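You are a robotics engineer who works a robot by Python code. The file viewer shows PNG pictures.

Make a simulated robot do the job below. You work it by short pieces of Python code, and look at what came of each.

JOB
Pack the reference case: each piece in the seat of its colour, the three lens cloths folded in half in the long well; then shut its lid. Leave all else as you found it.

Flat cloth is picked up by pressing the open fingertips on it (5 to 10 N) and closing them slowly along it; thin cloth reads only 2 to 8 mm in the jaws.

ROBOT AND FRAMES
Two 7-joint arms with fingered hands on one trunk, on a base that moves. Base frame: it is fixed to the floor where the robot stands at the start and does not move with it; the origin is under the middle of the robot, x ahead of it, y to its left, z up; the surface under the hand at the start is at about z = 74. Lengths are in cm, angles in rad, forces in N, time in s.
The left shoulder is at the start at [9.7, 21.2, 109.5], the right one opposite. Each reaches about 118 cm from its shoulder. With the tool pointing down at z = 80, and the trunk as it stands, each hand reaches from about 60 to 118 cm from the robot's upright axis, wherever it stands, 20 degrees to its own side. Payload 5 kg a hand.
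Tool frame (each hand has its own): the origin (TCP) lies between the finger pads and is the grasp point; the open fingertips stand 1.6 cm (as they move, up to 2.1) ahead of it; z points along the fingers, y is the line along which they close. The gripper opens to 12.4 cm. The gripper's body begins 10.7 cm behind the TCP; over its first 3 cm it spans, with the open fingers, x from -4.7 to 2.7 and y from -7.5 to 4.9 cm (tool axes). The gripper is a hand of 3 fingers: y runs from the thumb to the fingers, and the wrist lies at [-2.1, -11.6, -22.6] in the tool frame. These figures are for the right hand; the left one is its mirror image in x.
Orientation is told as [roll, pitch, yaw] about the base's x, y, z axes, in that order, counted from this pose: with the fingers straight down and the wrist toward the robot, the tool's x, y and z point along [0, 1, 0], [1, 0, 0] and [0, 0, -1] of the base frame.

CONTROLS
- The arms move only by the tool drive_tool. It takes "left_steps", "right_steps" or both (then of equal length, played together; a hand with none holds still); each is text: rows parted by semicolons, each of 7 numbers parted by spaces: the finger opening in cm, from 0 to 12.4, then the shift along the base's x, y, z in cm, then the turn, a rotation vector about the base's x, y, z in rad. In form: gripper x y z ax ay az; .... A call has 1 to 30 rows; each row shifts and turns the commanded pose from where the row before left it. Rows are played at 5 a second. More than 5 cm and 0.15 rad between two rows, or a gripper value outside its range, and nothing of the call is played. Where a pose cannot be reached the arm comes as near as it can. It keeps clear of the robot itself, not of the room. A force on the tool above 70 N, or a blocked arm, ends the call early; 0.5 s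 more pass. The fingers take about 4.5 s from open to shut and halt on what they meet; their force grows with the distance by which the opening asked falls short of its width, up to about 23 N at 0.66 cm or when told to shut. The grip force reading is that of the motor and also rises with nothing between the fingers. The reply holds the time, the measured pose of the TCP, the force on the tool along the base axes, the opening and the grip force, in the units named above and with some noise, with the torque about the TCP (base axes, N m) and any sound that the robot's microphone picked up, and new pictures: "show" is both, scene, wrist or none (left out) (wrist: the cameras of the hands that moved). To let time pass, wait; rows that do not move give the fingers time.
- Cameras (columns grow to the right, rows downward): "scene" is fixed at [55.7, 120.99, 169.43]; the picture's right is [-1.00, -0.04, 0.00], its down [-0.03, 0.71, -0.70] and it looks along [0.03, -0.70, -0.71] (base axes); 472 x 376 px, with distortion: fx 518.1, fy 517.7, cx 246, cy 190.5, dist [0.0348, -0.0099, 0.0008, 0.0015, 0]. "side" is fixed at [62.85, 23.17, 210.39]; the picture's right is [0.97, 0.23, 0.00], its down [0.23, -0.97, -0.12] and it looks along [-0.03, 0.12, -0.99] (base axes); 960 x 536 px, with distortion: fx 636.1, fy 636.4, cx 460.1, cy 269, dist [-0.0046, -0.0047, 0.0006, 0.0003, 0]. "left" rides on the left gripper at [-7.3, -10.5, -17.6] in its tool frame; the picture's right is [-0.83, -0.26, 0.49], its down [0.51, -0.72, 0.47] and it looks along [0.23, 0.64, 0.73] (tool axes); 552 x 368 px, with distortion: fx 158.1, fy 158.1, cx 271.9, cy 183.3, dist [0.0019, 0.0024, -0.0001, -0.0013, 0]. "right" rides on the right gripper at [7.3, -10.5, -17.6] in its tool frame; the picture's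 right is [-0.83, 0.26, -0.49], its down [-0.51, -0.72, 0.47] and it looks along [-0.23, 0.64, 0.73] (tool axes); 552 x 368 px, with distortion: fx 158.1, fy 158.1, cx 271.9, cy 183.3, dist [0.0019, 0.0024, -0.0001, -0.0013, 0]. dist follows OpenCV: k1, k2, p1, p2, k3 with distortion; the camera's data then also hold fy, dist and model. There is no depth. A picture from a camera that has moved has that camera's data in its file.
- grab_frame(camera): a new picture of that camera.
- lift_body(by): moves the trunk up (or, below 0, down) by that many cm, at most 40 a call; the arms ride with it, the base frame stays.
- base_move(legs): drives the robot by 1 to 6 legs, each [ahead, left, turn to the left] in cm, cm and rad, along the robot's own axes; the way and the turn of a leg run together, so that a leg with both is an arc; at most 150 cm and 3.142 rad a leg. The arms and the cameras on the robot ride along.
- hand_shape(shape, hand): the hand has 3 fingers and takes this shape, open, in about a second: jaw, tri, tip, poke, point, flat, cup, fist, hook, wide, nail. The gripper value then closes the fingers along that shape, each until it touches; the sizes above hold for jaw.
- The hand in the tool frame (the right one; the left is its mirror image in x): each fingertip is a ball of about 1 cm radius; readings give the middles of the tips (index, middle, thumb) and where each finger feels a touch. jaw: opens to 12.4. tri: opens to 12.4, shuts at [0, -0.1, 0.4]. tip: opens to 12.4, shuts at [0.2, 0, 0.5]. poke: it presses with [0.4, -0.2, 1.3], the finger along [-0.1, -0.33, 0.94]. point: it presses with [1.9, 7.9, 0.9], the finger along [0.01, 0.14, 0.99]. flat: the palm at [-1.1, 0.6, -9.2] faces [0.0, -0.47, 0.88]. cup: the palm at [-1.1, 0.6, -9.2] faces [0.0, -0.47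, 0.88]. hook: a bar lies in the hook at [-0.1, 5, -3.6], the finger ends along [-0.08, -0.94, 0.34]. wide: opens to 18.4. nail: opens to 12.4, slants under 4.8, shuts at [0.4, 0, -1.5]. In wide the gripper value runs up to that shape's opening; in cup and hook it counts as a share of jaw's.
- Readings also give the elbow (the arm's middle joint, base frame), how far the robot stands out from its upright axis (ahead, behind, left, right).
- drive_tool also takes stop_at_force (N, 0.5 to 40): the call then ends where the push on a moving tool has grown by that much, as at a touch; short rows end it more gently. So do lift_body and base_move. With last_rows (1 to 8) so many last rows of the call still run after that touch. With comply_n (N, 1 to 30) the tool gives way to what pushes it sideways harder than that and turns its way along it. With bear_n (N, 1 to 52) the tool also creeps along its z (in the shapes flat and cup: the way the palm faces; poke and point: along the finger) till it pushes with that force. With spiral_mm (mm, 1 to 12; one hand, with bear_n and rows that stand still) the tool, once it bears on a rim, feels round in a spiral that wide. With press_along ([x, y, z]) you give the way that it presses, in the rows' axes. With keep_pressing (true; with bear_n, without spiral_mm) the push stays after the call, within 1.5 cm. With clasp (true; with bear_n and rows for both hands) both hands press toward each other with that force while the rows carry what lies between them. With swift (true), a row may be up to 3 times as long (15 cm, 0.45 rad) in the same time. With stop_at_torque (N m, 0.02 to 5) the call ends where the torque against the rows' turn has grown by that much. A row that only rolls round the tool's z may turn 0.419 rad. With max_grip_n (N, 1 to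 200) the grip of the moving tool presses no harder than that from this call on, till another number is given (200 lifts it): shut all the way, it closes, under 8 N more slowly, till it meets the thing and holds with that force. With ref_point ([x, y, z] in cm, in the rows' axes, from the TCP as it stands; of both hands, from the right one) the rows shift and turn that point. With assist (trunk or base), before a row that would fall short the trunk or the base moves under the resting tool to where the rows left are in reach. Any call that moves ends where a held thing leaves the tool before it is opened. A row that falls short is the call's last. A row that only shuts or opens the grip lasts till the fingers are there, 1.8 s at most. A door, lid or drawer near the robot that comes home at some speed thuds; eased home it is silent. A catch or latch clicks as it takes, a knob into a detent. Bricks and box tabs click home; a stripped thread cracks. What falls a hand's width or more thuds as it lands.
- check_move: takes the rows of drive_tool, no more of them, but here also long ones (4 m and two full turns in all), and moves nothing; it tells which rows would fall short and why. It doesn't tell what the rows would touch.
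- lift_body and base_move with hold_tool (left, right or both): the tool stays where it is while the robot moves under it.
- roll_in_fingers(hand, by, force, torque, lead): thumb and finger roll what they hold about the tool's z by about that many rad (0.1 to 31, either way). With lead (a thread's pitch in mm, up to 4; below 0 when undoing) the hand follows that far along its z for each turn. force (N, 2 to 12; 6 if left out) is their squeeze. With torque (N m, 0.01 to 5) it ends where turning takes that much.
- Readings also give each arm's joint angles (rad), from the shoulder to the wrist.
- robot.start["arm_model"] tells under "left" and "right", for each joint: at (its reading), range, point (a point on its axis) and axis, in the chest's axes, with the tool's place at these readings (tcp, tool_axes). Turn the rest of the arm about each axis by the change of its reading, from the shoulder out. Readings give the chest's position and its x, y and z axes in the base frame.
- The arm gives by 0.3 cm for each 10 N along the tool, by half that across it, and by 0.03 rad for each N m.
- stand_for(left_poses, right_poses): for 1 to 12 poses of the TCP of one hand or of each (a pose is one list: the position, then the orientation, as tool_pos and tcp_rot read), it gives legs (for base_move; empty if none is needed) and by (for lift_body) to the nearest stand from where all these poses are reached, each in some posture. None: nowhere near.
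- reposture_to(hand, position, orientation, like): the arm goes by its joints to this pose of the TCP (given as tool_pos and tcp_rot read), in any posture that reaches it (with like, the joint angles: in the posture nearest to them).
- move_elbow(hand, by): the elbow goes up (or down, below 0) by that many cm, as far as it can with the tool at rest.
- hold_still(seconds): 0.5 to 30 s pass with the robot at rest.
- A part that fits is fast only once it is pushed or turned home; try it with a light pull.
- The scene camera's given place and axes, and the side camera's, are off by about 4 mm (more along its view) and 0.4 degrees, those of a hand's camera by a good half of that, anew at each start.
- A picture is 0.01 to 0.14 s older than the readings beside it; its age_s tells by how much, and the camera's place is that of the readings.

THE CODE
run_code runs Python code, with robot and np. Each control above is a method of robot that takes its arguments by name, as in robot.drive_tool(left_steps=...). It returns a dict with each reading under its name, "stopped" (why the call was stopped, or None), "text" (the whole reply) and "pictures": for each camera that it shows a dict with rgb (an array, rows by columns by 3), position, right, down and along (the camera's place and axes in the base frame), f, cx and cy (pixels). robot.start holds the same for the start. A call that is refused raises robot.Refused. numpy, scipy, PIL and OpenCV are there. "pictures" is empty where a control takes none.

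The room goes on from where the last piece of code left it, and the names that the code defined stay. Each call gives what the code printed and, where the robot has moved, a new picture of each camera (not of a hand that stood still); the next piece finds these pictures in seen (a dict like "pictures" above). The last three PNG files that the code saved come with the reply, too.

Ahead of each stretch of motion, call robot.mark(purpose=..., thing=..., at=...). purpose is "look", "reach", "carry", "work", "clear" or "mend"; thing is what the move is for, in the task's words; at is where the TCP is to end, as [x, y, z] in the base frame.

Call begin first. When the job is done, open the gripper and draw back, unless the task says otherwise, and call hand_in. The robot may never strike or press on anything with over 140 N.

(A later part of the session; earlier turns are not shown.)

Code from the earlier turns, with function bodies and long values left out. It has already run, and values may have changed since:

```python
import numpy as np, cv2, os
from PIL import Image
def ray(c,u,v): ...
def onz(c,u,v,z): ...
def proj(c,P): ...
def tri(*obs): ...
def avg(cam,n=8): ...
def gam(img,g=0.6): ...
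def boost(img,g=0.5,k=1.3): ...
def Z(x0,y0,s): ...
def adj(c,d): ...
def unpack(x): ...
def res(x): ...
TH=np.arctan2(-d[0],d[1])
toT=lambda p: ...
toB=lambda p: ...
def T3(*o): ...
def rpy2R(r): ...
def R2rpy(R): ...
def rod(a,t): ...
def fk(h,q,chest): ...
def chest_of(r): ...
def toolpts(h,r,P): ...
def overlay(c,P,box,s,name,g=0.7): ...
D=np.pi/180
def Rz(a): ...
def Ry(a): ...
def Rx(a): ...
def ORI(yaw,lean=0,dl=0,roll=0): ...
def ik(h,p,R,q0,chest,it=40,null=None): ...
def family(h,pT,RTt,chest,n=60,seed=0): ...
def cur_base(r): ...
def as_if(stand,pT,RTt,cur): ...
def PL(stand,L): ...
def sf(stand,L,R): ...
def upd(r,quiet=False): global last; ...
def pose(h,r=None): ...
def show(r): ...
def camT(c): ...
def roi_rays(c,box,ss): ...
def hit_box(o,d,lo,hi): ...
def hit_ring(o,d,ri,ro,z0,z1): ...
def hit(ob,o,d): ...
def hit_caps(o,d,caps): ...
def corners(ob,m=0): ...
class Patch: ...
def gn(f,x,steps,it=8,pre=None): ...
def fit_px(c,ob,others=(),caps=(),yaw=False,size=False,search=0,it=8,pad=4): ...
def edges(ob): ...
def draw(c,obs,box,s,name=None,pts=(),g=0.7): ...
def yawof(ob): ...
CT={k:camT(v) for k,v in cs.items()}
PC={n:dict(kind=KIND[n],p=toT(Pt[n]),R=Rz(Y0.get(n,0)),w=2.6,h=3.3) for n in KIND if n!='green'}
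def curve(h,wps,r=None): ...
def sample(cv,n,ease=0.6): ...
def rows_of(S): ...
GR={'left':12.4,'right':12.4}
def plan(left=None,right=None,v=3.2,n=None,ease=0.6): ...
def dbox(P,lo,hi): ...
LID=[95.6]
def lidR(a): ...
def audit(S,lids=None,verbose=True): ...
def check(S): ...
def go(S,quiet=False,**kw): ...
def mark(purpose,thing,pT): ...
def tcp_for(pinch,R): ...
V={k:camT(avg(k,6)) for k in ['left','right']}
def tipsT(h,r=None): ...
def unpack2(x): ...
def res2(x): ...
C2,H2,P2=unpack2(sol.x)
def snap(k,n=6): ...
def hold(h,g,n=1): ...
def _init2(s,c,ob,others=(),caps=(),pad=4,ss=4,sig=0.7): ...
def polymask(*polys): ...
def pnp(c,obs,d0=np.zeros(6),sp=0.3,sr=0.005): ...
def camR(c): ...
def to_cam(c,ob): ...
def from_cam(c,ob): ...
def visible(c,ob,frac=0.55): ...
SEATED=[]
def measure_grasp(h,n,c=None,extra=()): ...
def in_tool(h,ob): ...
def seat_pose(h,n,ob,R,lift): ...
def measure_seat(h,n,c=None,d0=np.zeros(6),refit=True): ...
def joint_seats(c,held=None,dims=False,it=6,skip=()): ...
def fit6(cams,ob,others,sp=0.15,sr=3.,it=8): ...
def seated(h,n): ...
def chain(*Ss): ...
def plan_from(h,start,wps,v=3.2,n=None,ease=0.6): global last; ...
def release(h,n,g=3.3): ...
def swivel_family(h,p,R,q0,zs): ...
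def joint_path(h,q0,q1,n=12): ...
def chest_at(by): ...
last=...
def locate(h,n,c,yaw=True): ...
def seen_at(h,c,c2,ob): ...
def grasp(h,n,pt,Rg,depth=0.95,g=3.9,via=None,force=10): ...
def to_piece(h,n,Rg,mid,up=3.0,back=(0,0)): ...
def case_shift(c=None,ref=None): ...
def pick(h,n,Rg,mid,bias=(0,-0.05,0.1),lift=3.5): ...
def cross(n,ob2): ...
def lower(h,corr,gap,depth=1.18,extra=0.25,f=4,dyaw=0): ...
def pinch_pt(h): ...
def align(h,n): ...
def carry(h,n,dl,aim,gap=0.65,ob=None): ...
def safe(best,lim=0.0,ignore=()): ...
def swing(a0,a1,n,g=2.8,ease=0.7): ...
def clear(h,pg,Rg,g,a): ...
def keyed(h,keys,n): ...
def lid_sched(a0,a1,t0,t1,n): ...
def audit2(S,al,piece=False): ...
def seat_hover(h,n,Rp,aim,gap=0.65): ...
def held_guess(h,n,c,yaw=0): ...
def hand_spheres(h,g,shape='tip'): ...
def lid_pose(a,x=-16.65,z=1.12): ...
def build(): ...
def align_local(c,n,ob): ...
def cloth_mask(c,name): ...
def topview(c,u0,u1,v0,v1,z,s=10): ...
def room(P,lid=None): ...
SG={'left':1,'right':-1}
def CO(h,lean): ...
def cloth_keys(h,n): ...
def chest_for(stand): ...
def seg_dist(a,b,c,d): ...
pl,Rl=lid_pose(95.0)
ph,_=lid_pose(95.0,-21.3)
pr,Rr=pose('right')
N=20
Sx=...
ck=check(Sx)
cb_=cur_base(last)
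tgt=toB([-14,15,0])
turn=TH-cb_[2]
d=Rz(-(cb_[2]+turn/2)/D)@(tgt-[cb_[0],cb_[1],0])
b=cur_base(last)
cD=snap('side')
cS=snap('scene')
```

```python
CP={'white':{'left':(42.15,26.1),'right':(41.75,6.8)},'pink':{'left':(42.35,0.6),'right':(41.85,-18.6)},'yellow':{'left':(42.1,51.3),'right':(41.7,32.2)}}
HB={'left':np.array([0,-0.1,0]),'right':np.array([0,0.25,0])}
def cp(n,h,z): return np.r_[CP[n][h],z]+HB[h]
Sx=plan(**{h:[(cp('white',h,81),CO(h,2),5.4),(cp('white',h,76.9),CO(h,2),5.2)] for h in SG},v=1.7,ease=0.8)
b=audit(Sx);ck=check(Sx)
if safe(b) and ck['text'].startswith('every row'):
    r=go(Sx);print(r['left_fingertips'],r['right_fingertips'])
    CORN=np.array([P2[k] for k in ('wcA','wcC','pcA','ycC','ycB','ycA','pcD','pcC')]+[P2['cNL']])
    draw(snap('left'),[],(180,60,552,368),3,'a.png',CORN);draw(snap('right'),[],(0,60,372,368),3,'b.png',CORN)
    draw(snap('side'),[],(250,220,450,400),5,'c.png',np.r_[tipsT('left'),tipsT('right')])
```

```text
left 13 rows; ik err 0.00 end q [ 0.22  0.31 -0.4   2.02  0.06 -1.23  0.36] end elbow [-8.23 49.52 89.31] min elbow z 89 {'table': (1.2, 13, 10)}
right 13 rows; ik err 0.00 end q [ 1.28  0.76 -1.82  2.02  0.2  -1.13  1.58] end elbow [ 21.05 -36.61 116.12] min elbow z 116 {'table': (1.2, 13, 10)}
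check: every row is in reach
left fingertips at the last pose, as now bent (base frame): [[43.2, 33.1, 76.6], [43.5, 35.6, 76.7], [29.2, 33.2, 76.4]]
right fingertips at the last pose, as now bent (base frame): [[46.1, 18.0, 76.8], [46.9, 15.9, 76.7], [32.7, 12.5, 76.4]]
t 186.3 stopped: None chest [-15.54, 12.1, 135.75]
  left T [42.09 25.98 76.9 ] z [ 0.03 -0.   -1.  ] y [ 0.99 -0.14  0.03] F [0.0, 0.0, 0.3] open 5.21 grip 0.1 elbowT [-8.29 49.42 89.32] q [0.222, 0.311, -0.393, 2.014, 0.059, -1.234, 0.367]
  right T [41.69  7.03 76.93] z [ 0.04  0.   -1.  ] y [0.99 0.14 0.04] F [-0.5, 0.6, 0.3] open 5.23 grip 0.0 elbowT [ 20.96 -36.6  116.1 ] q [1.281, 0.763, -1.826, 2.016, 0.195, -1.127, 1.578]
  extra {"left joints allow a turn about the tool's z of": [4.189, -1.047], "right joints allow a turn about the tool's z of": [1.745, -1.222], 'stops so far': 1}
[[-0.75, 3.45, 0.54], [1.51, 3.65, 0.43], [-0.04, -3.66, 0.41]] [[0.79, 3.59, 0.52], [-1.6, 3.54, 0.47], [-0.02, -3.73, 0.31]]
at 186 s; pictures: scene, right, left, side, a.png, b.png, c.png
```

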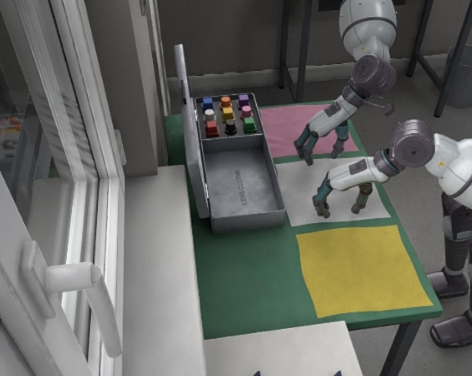

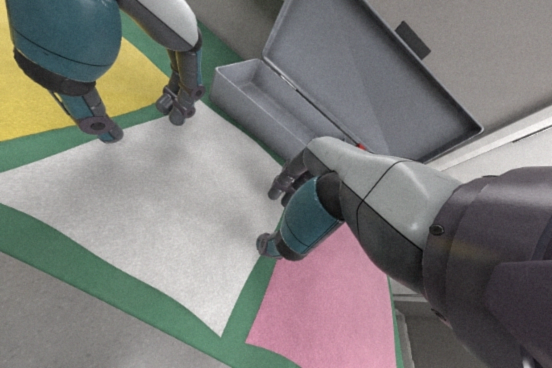

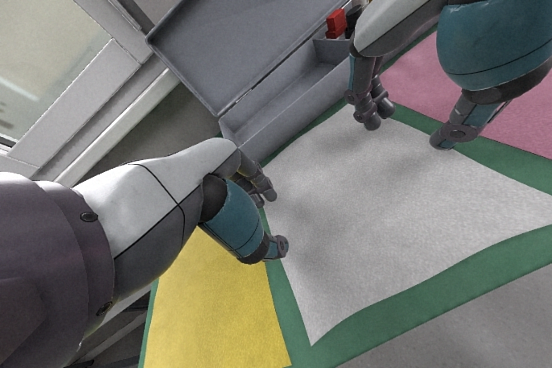

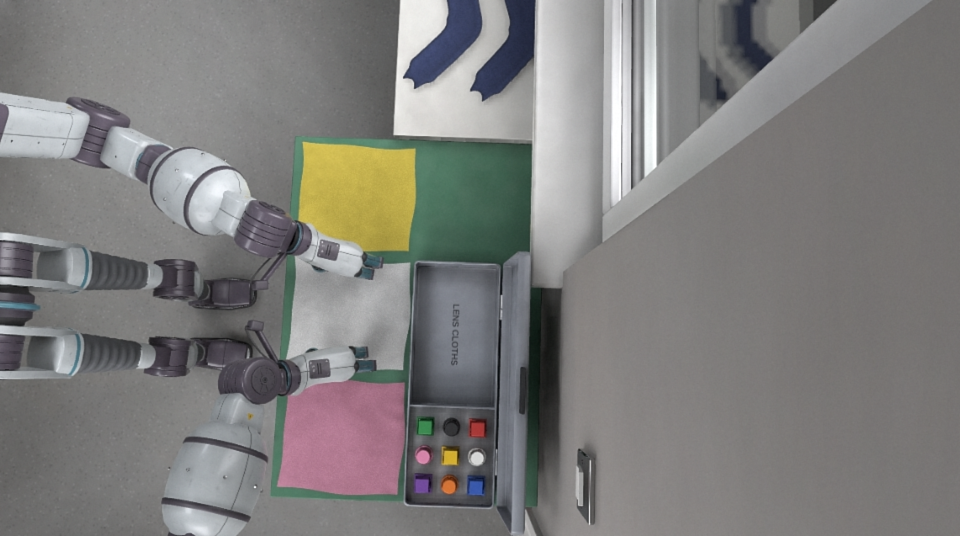

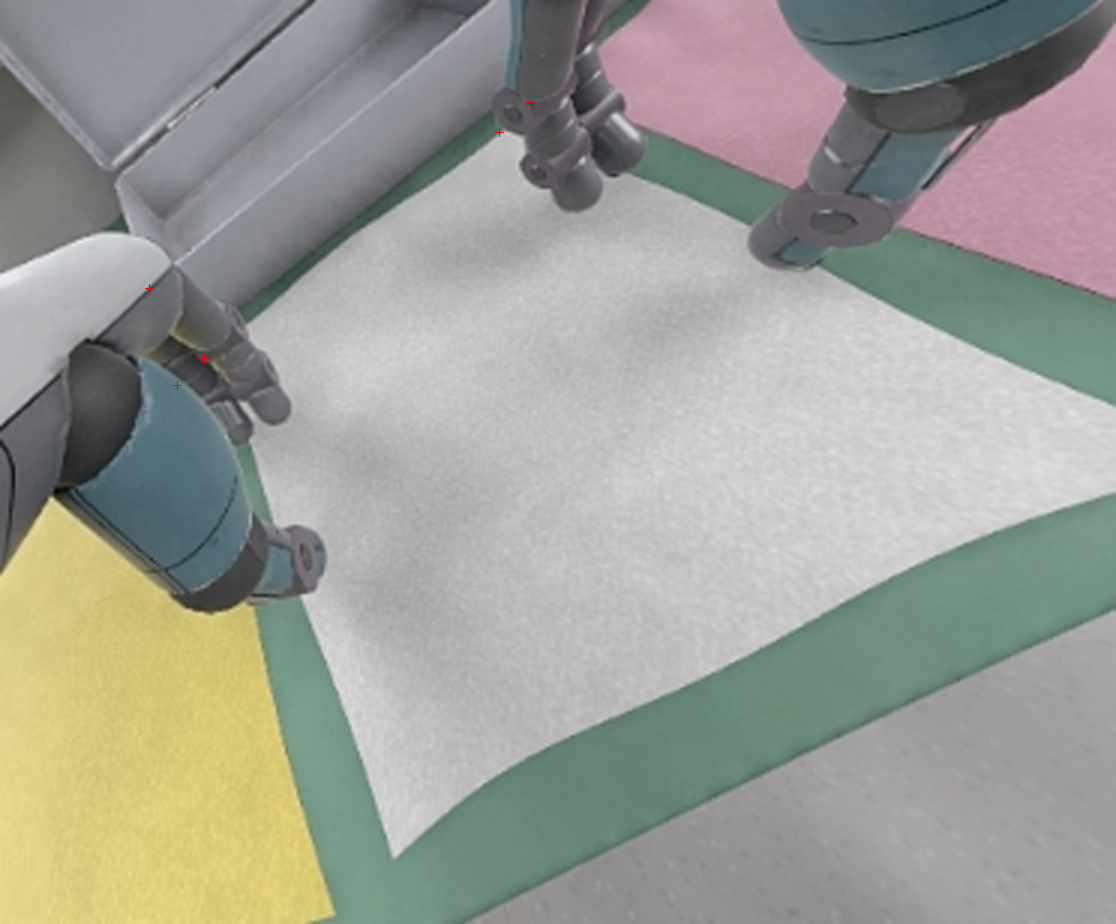

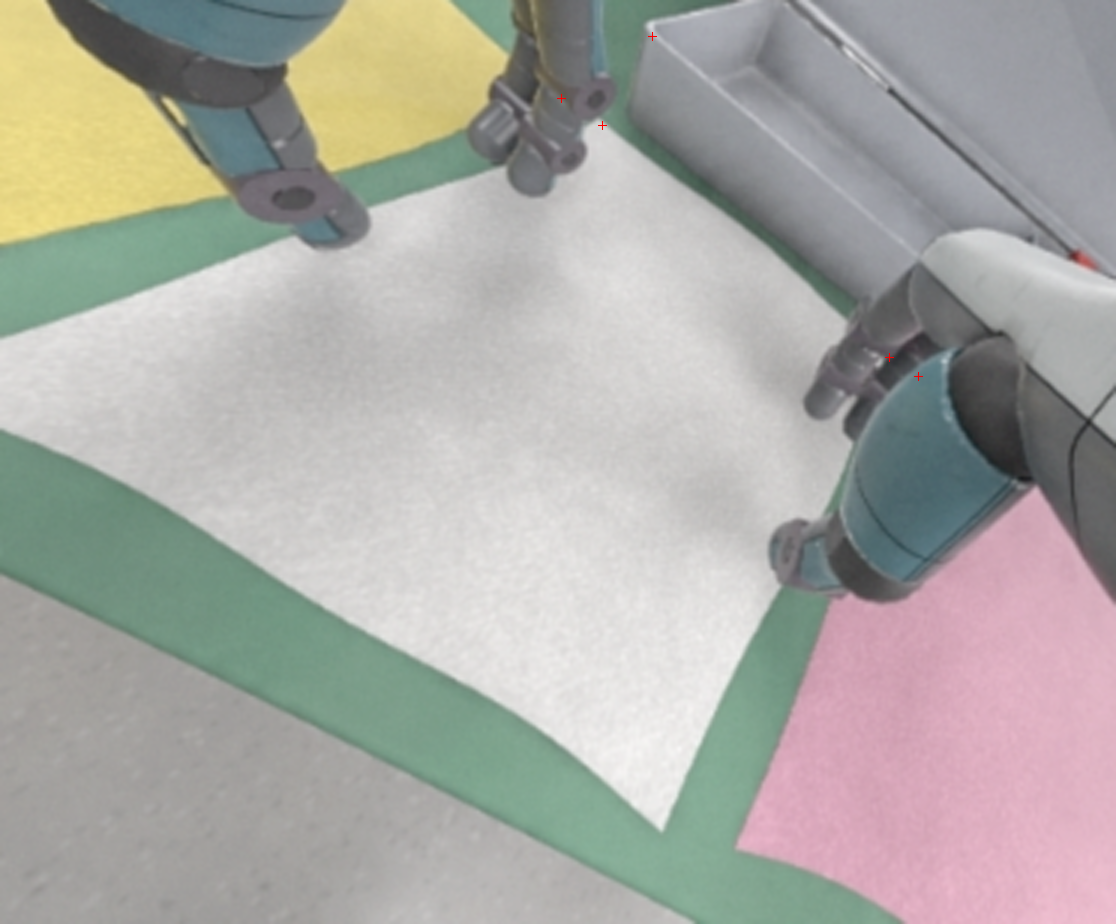

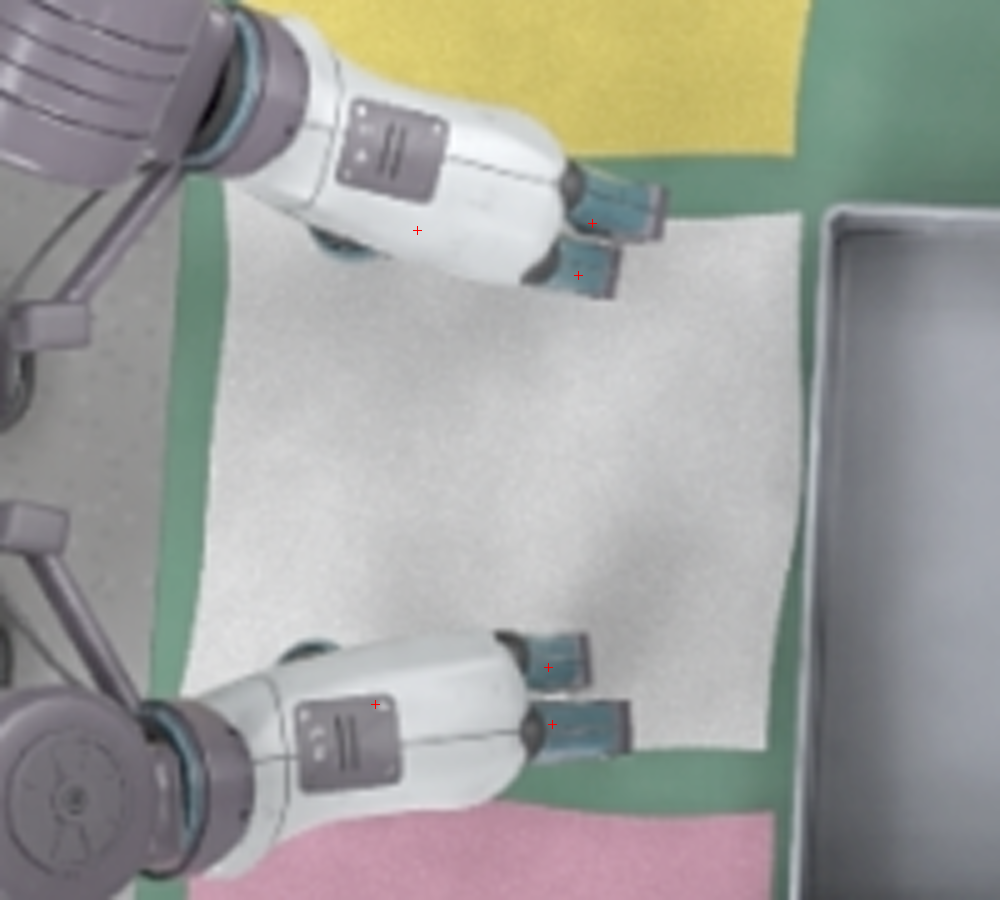

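```python
_hs=hand_spheres
def hand_spheres(h,g,shape='tip'):
    L=_hs(h,g,shape)
    if shape=='jaw': L[-1,1]+=0.55;L[-2,1]+=0.35
    return L
def pinch_cloth(g0=5.2,f=7,still=5):
    gs=[g0]*still+[float(x) for x in np.arange(g0-0.4,0.5,-0.4)]+[0,0,0]
    rows='; '.join('%.2f 0 0 0 0 0 0'%g for g in gs)
    r=robot.drive_tool(left_steps=rows,right_steps=rows,bear_n=f,max_grip_n=200);GR.update(left=0.0,right=0.0);upd(r);return r
mark('work','white lens cloth',cp('white','left',75.8))
r=pinch_cloth();print(r['left_fingertips'],r['right_fingertips'])
draw(snap('left'),[],(200,40,552,368),3,'a.png');draw(snap('right'),[],(0,40,352,368),3,'b.png')
draw(snap('scene'),[],(260,110,420,250),6,'c.png')
```

```text
t 189.4 stopped: stopped in row 11 (right hand): the held thing left the tool; the commanded pose is now the measured one chest [-15.55, 12.15, 135.73]
  left T [42.33 25.98 75.55] z [ 0.03  0.   -1.  ] y [ 0.99 -0.13  0.03] F [0.3, -0.2, -0.1] open 2.48 grip 18.2 elbowT [-8.33 49.22 89.2 ] q [0.22, 0.305, -0.398, 1.986, 0.045, -1.208, 0.365]
  right T [41.75  7.11 75.93] z [ 0.04  0.   -1.  ] y [0.99 0.14 0.03] F [2.1, 0.9, 4.5] open 2.69 grip 0.1 elbowT [ 20.79 -36.47 115.5 ] q [1.265, 0.757, -1.819, 1.997, 0.187, -1.115, 1.578]
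  extra {'left_mean force': [0.63, -0.15, 4.16], 'right_mean force': [-0.79, -0.09, 4.44], 'right_touch': [None, None, [0.58, -2.68, 1.63]], "left joints allow a turn about the tool's z of": [4.189, -1.047], "right joints allow a turn about the tool's z of": [1.745, -1.222], 'stops so far': 1, 'stopped in row 11 (right hand)': 'the held thing left the tool; the commanded pose is now the measured one'}
[[-0.83, 1.22, 0.17], [1.48, 1.89, 0.3], [-0.24, -0.62, -0.22]] [[0.82, 2.54, 0.49], [-1.52, 2.35, 0.49], [-0.04, -2.3, 0.34]]
at 189 s; pictures: scene, right, left, side, a.png, b.png, c.png
```

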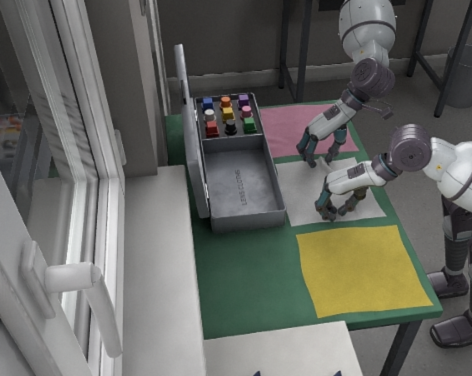

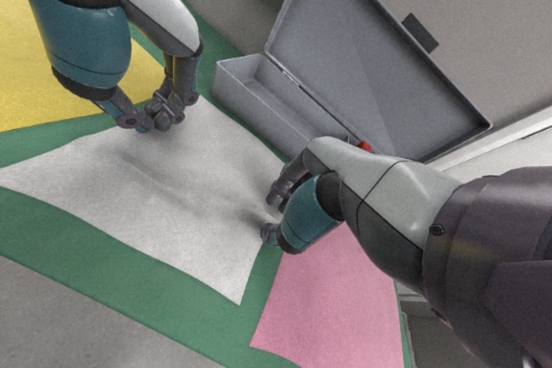

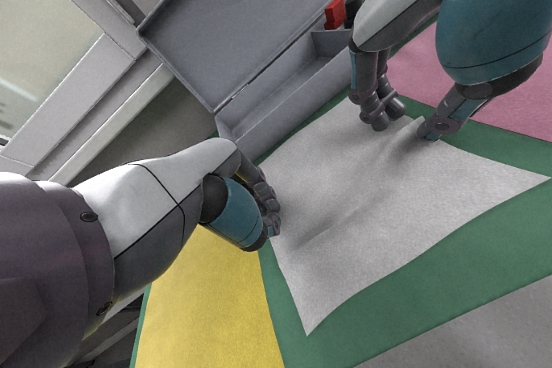

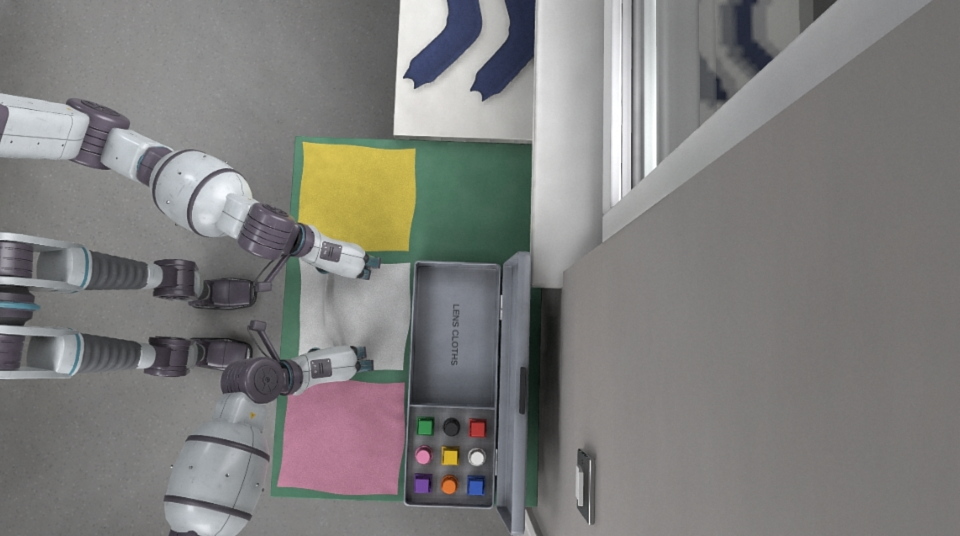

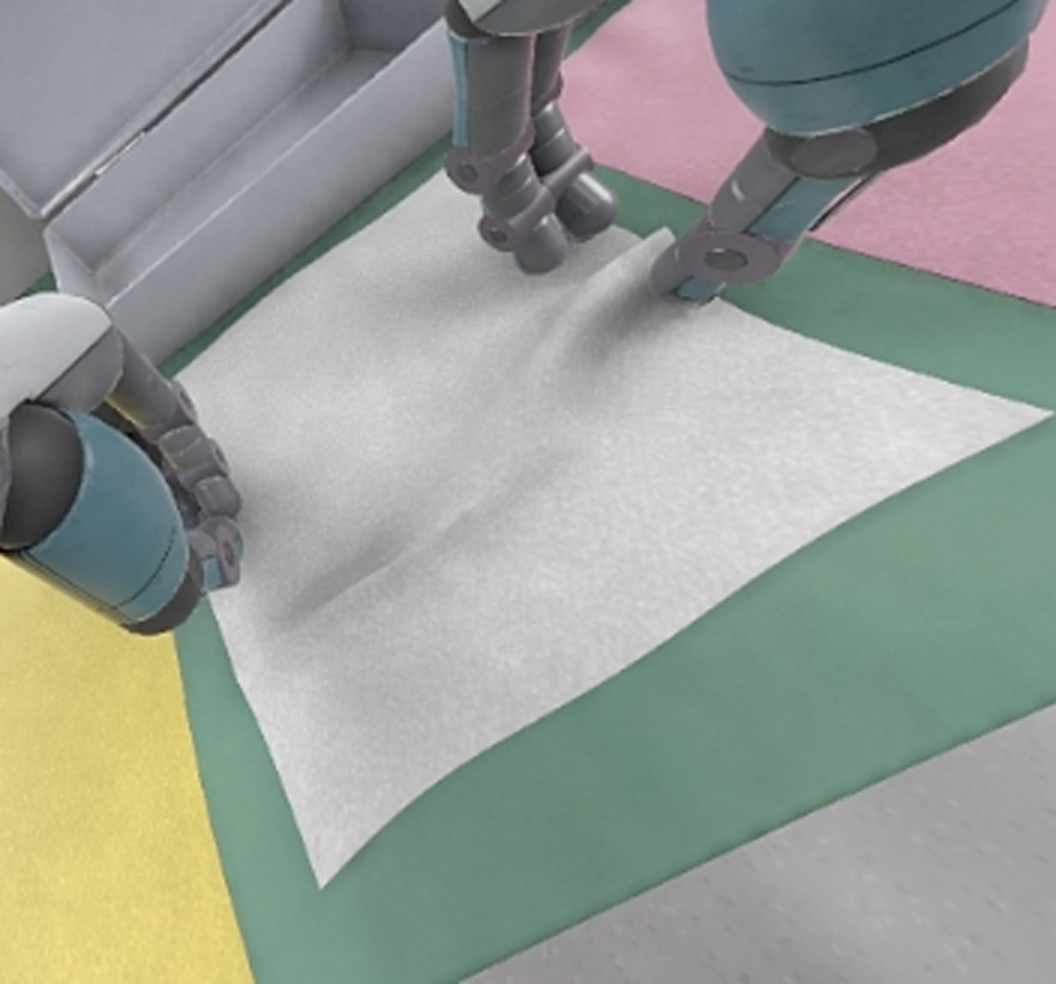

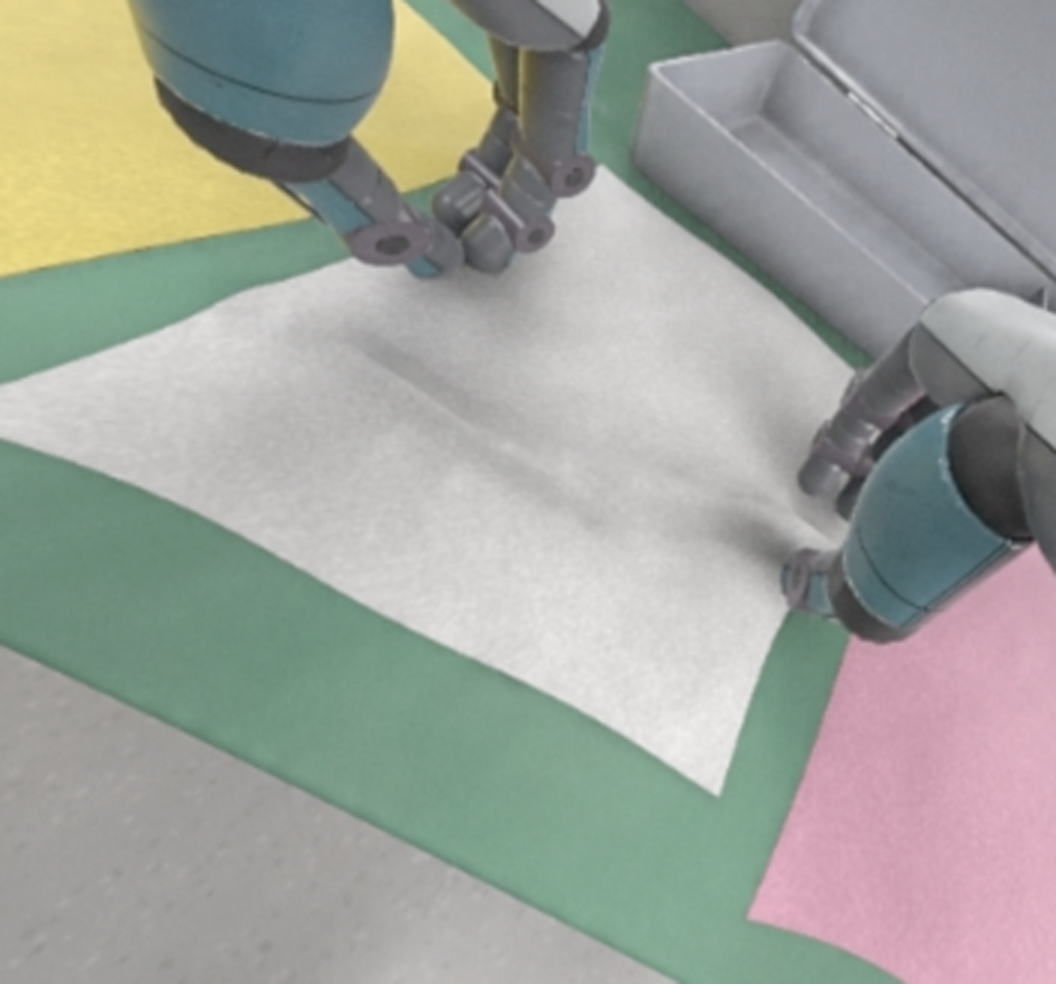

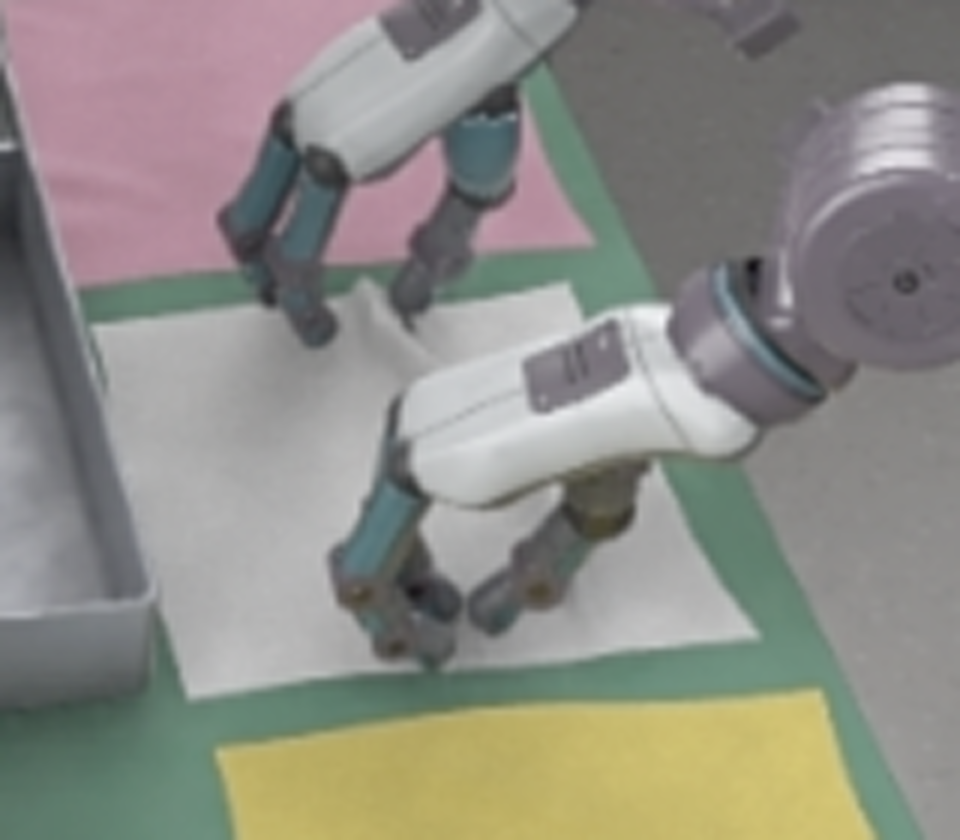

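```python
print(r['text'])
cD=snap('side',12);tv,U,Vv=topview(cD,26,58,0,33,74.4,s=20);tv0,_,_=topview(V['side']|{k:CT['side'][k] for k in('position','right','down','along')},26,58,0,33,74.4,s=20)
e=cv2.Canny(cv2.GaussianBlur(tv0,(0,0),3),15,40);tv=np.clip((tv.astype(float)-60)*1.7,0,255).astype(np.uint8);tv[e>0]=(255,0,0)
Image.fromarray(tv).save('a.png')
def enh(c,box,s,lo=70,k=2.0):
    x0,y0,x1,y1=box;return cv2.resize(np.clip((c['rgb'][y0:y1,x0:x1].astype(float)-lo)*k,0,255).astype(np.uint8),None,fx=s,fy=s,interpolation=cv2.INTER_CUBIC)
Image.fromarray(enh(snap('right',16),(40,70,300,300),5,40,1.6)).save('b.png');Image.fromarray(enh(snap('left',16),(240,80,480,300),5,30,1.6)).save('c.png')
```

```text
clock: 189.4
left_tool_pos: [36.58, 33.6, 75.55]
left_tcp_rot: [0.009, -0.031, 0.058]
left_contact_force: [0.3, -0.2, -0.1]
left_mean force: [0.63, -0.15, 4.16]
left_moment: [0.02, 0.05, 0.02]
left_opening: 2.48
left_grip_force: 18.2
left_shape: jaw
left_fingertips: [[-0.83, 1.22, 0.17], [1.48, 1.89, 0.3], [-0.24, -0.62, -0.22]]
left_joint angles: [0.22, 0.305, -0.398, 1.986, 0.045, -1.208, 0.365]
left_elbow: [-17.6, 46.71, 89.2]
right_tool_pos: [39.62, 14.97, 75.93]
right_tcp_rot: [-0.003, -0.035, 0.335]
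right_contact_force: [2.1, 0.9, 4.5]
right_mean force: [-0.79, -0.09, 4.44]
right_moment: [-0.01, 0.09, -0.02]
right_opening: 2.69
right_grip_force: 0.1
right_shape: jaw
right_fingertips: [[0.82, 2.54, 0.49], [-1.52, 2.35, 0.49], [-0.04, -2.3, 0.34]]
right_touch: [-, -, [0.58, -2.68, 1.63]]
right_joint angles: [1.265, 0.757, -1.819, 1.997, 0.187, -1.115, 1.578]
right_elbow: [27.39, -31.82, 115.5]
left joints allow a turn about the tool's z of: [4.189, -1.047]
right joints allow a turn about the tool's z of: [1.745, -1.222]
trunk travel left (down, up): [-53.6, 2.8]
robot x, y, heading: [-16.51, 12.01, 0.202]
stands out: [63.0, 26.0, 43.0, 60.0]
chest position: [-15.55, 12.15, 135.73]
chest axes: [[0.9544, 0.1921, -0.2287], [-0.1973, 0.9803, -0.0002], [0.2242, 0.0453, 0.9735]]
stops so far: 1
stopped in row 11 (right hand): the held thing left the tool; the commanded pose is now the measured one
at 189 s; pictures: a.png, b.png, c.png
```

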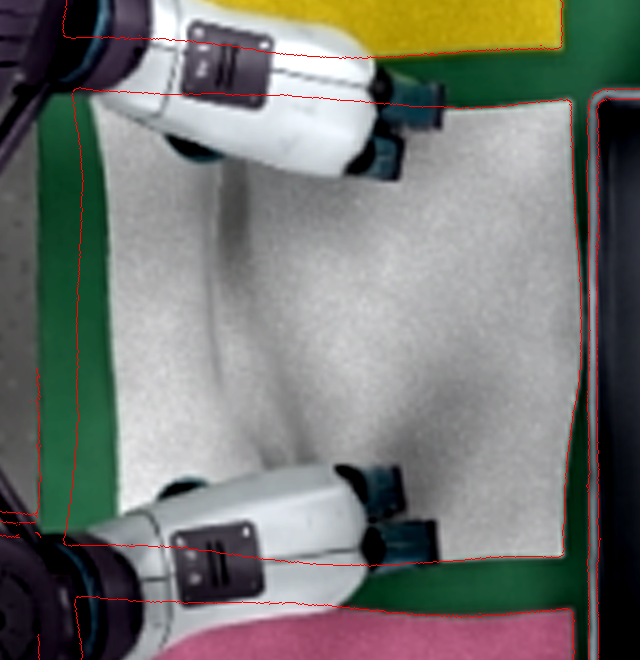

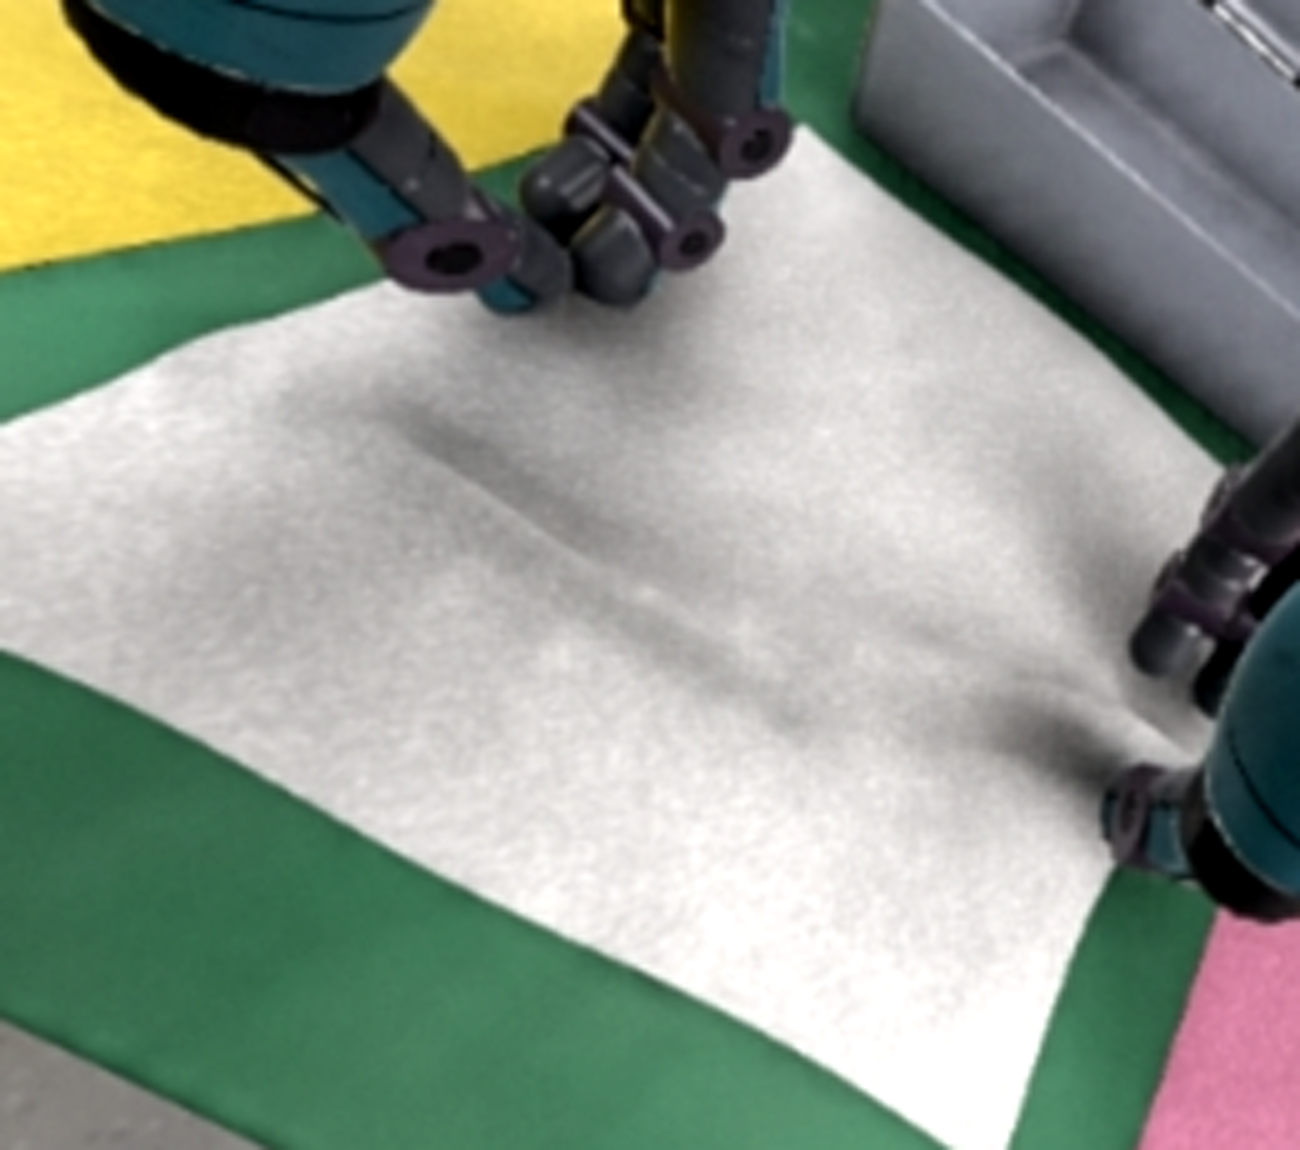

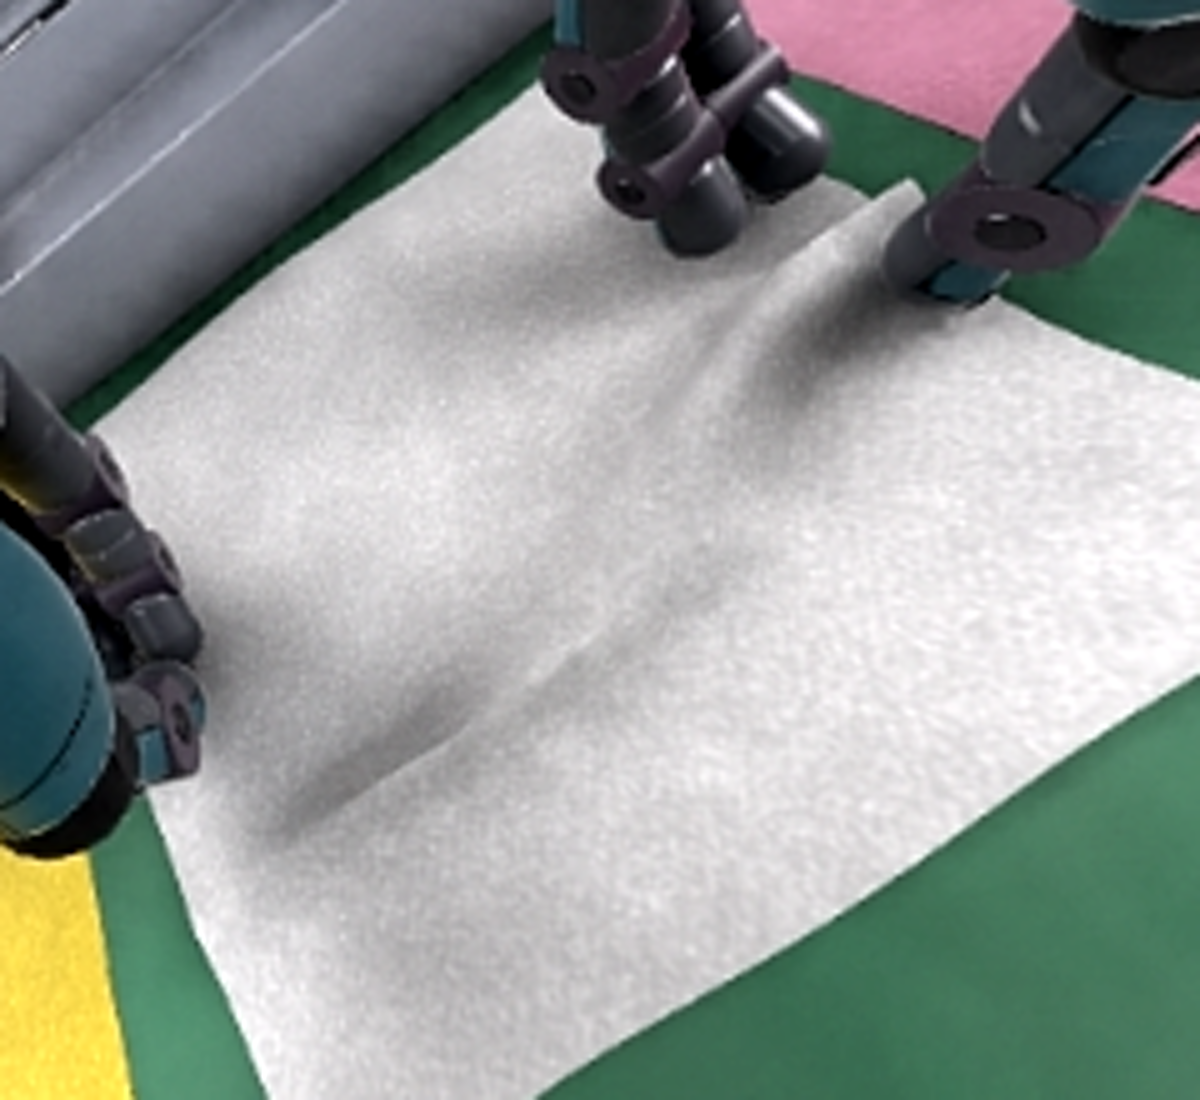

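```python
mark('mend','white lens cloth',cp('white','left',75.9))
GR.update(left=2.8,right=2.8)
pL,RL=pose('left');pR,RR=pose('right');N=9
Sx={'left':keyed('left',[(2,np.r_[pL[:2],76.3],None,3.6),(7,cp('white','left',76.25),CO('left',-1),6.5),(N,cp('white','left',76.0),CO('left',-2),6.5)],N),
    'right':keyed('right',[(7,pR,None,6.5),(N,pR+[0,0,0.05],CO('right',-2),6.5)],N)}
r=go(Sx,quiet=True);print(r['stopped'])
rows='; '.join(['6.5 0 0 0 0 0 0']*5)
r=upd(robot.drive_tool(left_steps=rows,right_steps=rows,bear_n=6));print(r['left_fingertips'],r['right_fingertips'],toT(r['left_moment']),toT(r['right_moment']))
def cloth_pics(v0=0,v1=33):
    cD=snap('side',8);tv,U,Vv=topview(cD,26,58,v0,v1,74.4,s=16);tv0,_,_=topview(V['side']|{k:CT['side'][k] for k in('position','right','down','along')},26,58,v0,v1,74.4,s=16)
    e=cv2.Canny(cv2.GaussianBlur(tv0,(0,0),2.5),15,40);tv=np.clip((tv.astype(float)-40)*1.5,0,255).astype(np.uint8);tv[e>0]=(255,0,0);Image.fromarray(tv).save('a.png')
    Image.fromarray(enh(snap('right',6),(40,60,320,310),3,30,1.4)).save('b.png');Image.fromarray(enh(snap('left',6),(230,60,510,310),3,25,1.4)).save('c.png')
cloth_pics()
```

```text
None
t 193.3 stopped: None chest [-15.69, 12.12, 135.74]
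  left T [42.09 26.02 75.8 ] z [-0.02 -0.   -1.  ] y [ 0.99 -0.14 -0.02] F [-0.7, 0.3, 6.2] open 6.44 grip 0.0 elbowT [-7.2  49.19 89.32] q [0.244, 0.305, -0.393, 1.977, 0.096, -1.271, 0.351]
  right T [41.59  7.02 76.1 ] z [-0.03 -0.   -1.  ] y [ 0.99  0.14 -0.03] F [-2.3, -0.7, 6.8] open 6.58 grip 0.2 elbowT [ 21.27 -36.24 116.19] q [1.286, 0.754, -1.812, 1.984, 0.29, -1.101, 1.532]
  extra {'left_mean force': [-0.1, 0.24, 4.58], 'left_touch': [[-1.38, 4.36, 1.64], None, None], 'right_mean force': [-2.95, -0.87, 6.48], 'right_touch': [[1.36, 4.68, 1.61], None, None], "left joints allow a turn about the tool's z of": [4.014, -1.047], "right joints allow a turn about the tool's z of": [1.745, -1.047], 'stops so far': 1}
[[-0.93, 4.18, 0.44], [1.64, 4.23, 0.43], [0.03, -4.45, 0.31]] [[0.95, 4.41, 0.55], [-1.54, 4.23, 0.5], [-0.03, -4.33, 0.41]] [ 0.09 -0.18  0.04] [ 0.02 -0.34 -0.06]
at 193 s; pictures: scene, right, left, side, a.png, b.png, c.png
```

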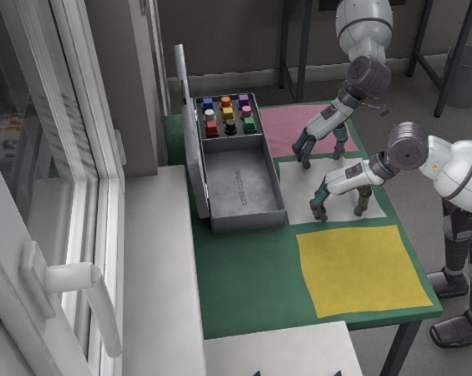

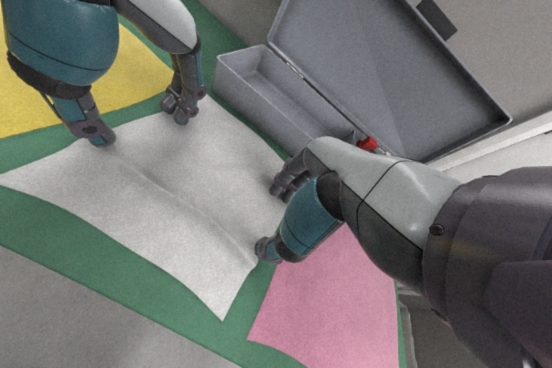

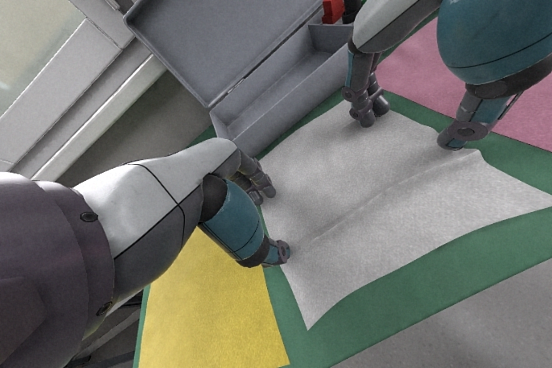

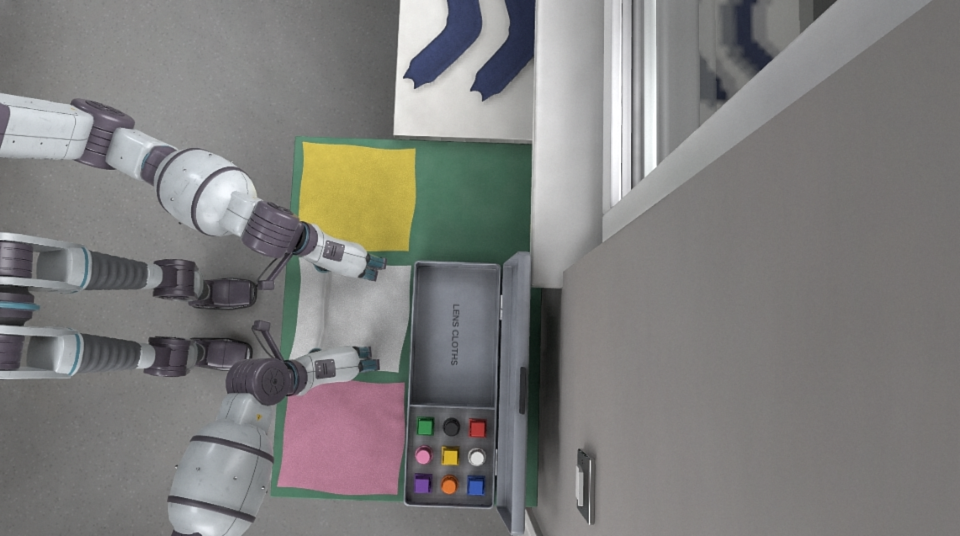

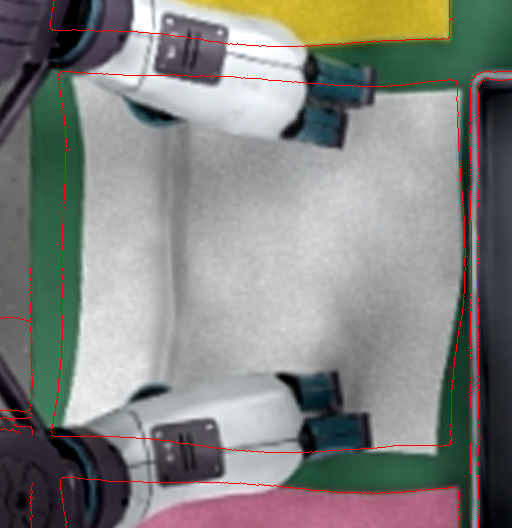

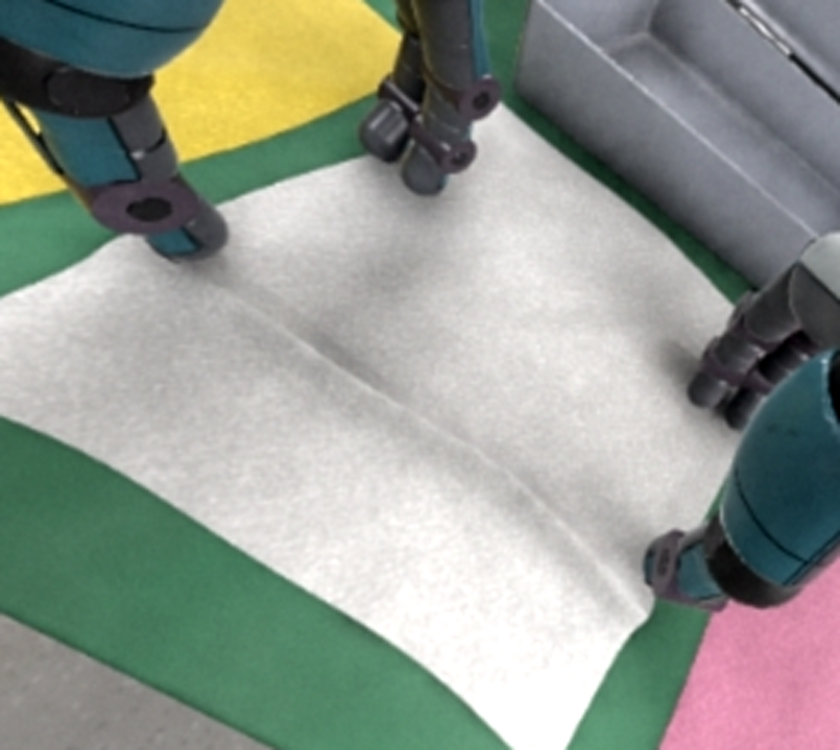

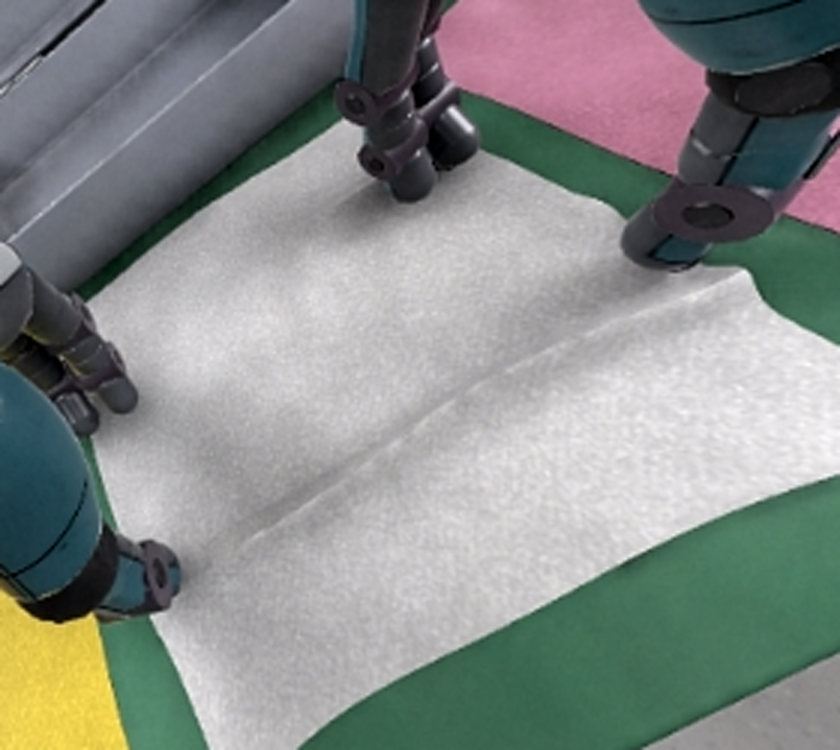

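```python
cloth_pics()
for h in ('left','right'): print(h,pose(h)[0],tipsT(h))
```

```text
left [42.09 26.02 75.8 ] [[46.08 24.51 75.27]
 [46.49 27.05 75.26]
 [37.68 26.67 75.59]]
right [41.59  7.02 76.1 ] [[45.81  8.58 75.42]
 [45.98  6.09 75.47]
 [37.3   6.38 75.82]]
at 193 s; pictures: a.png, b.png, c.png
```

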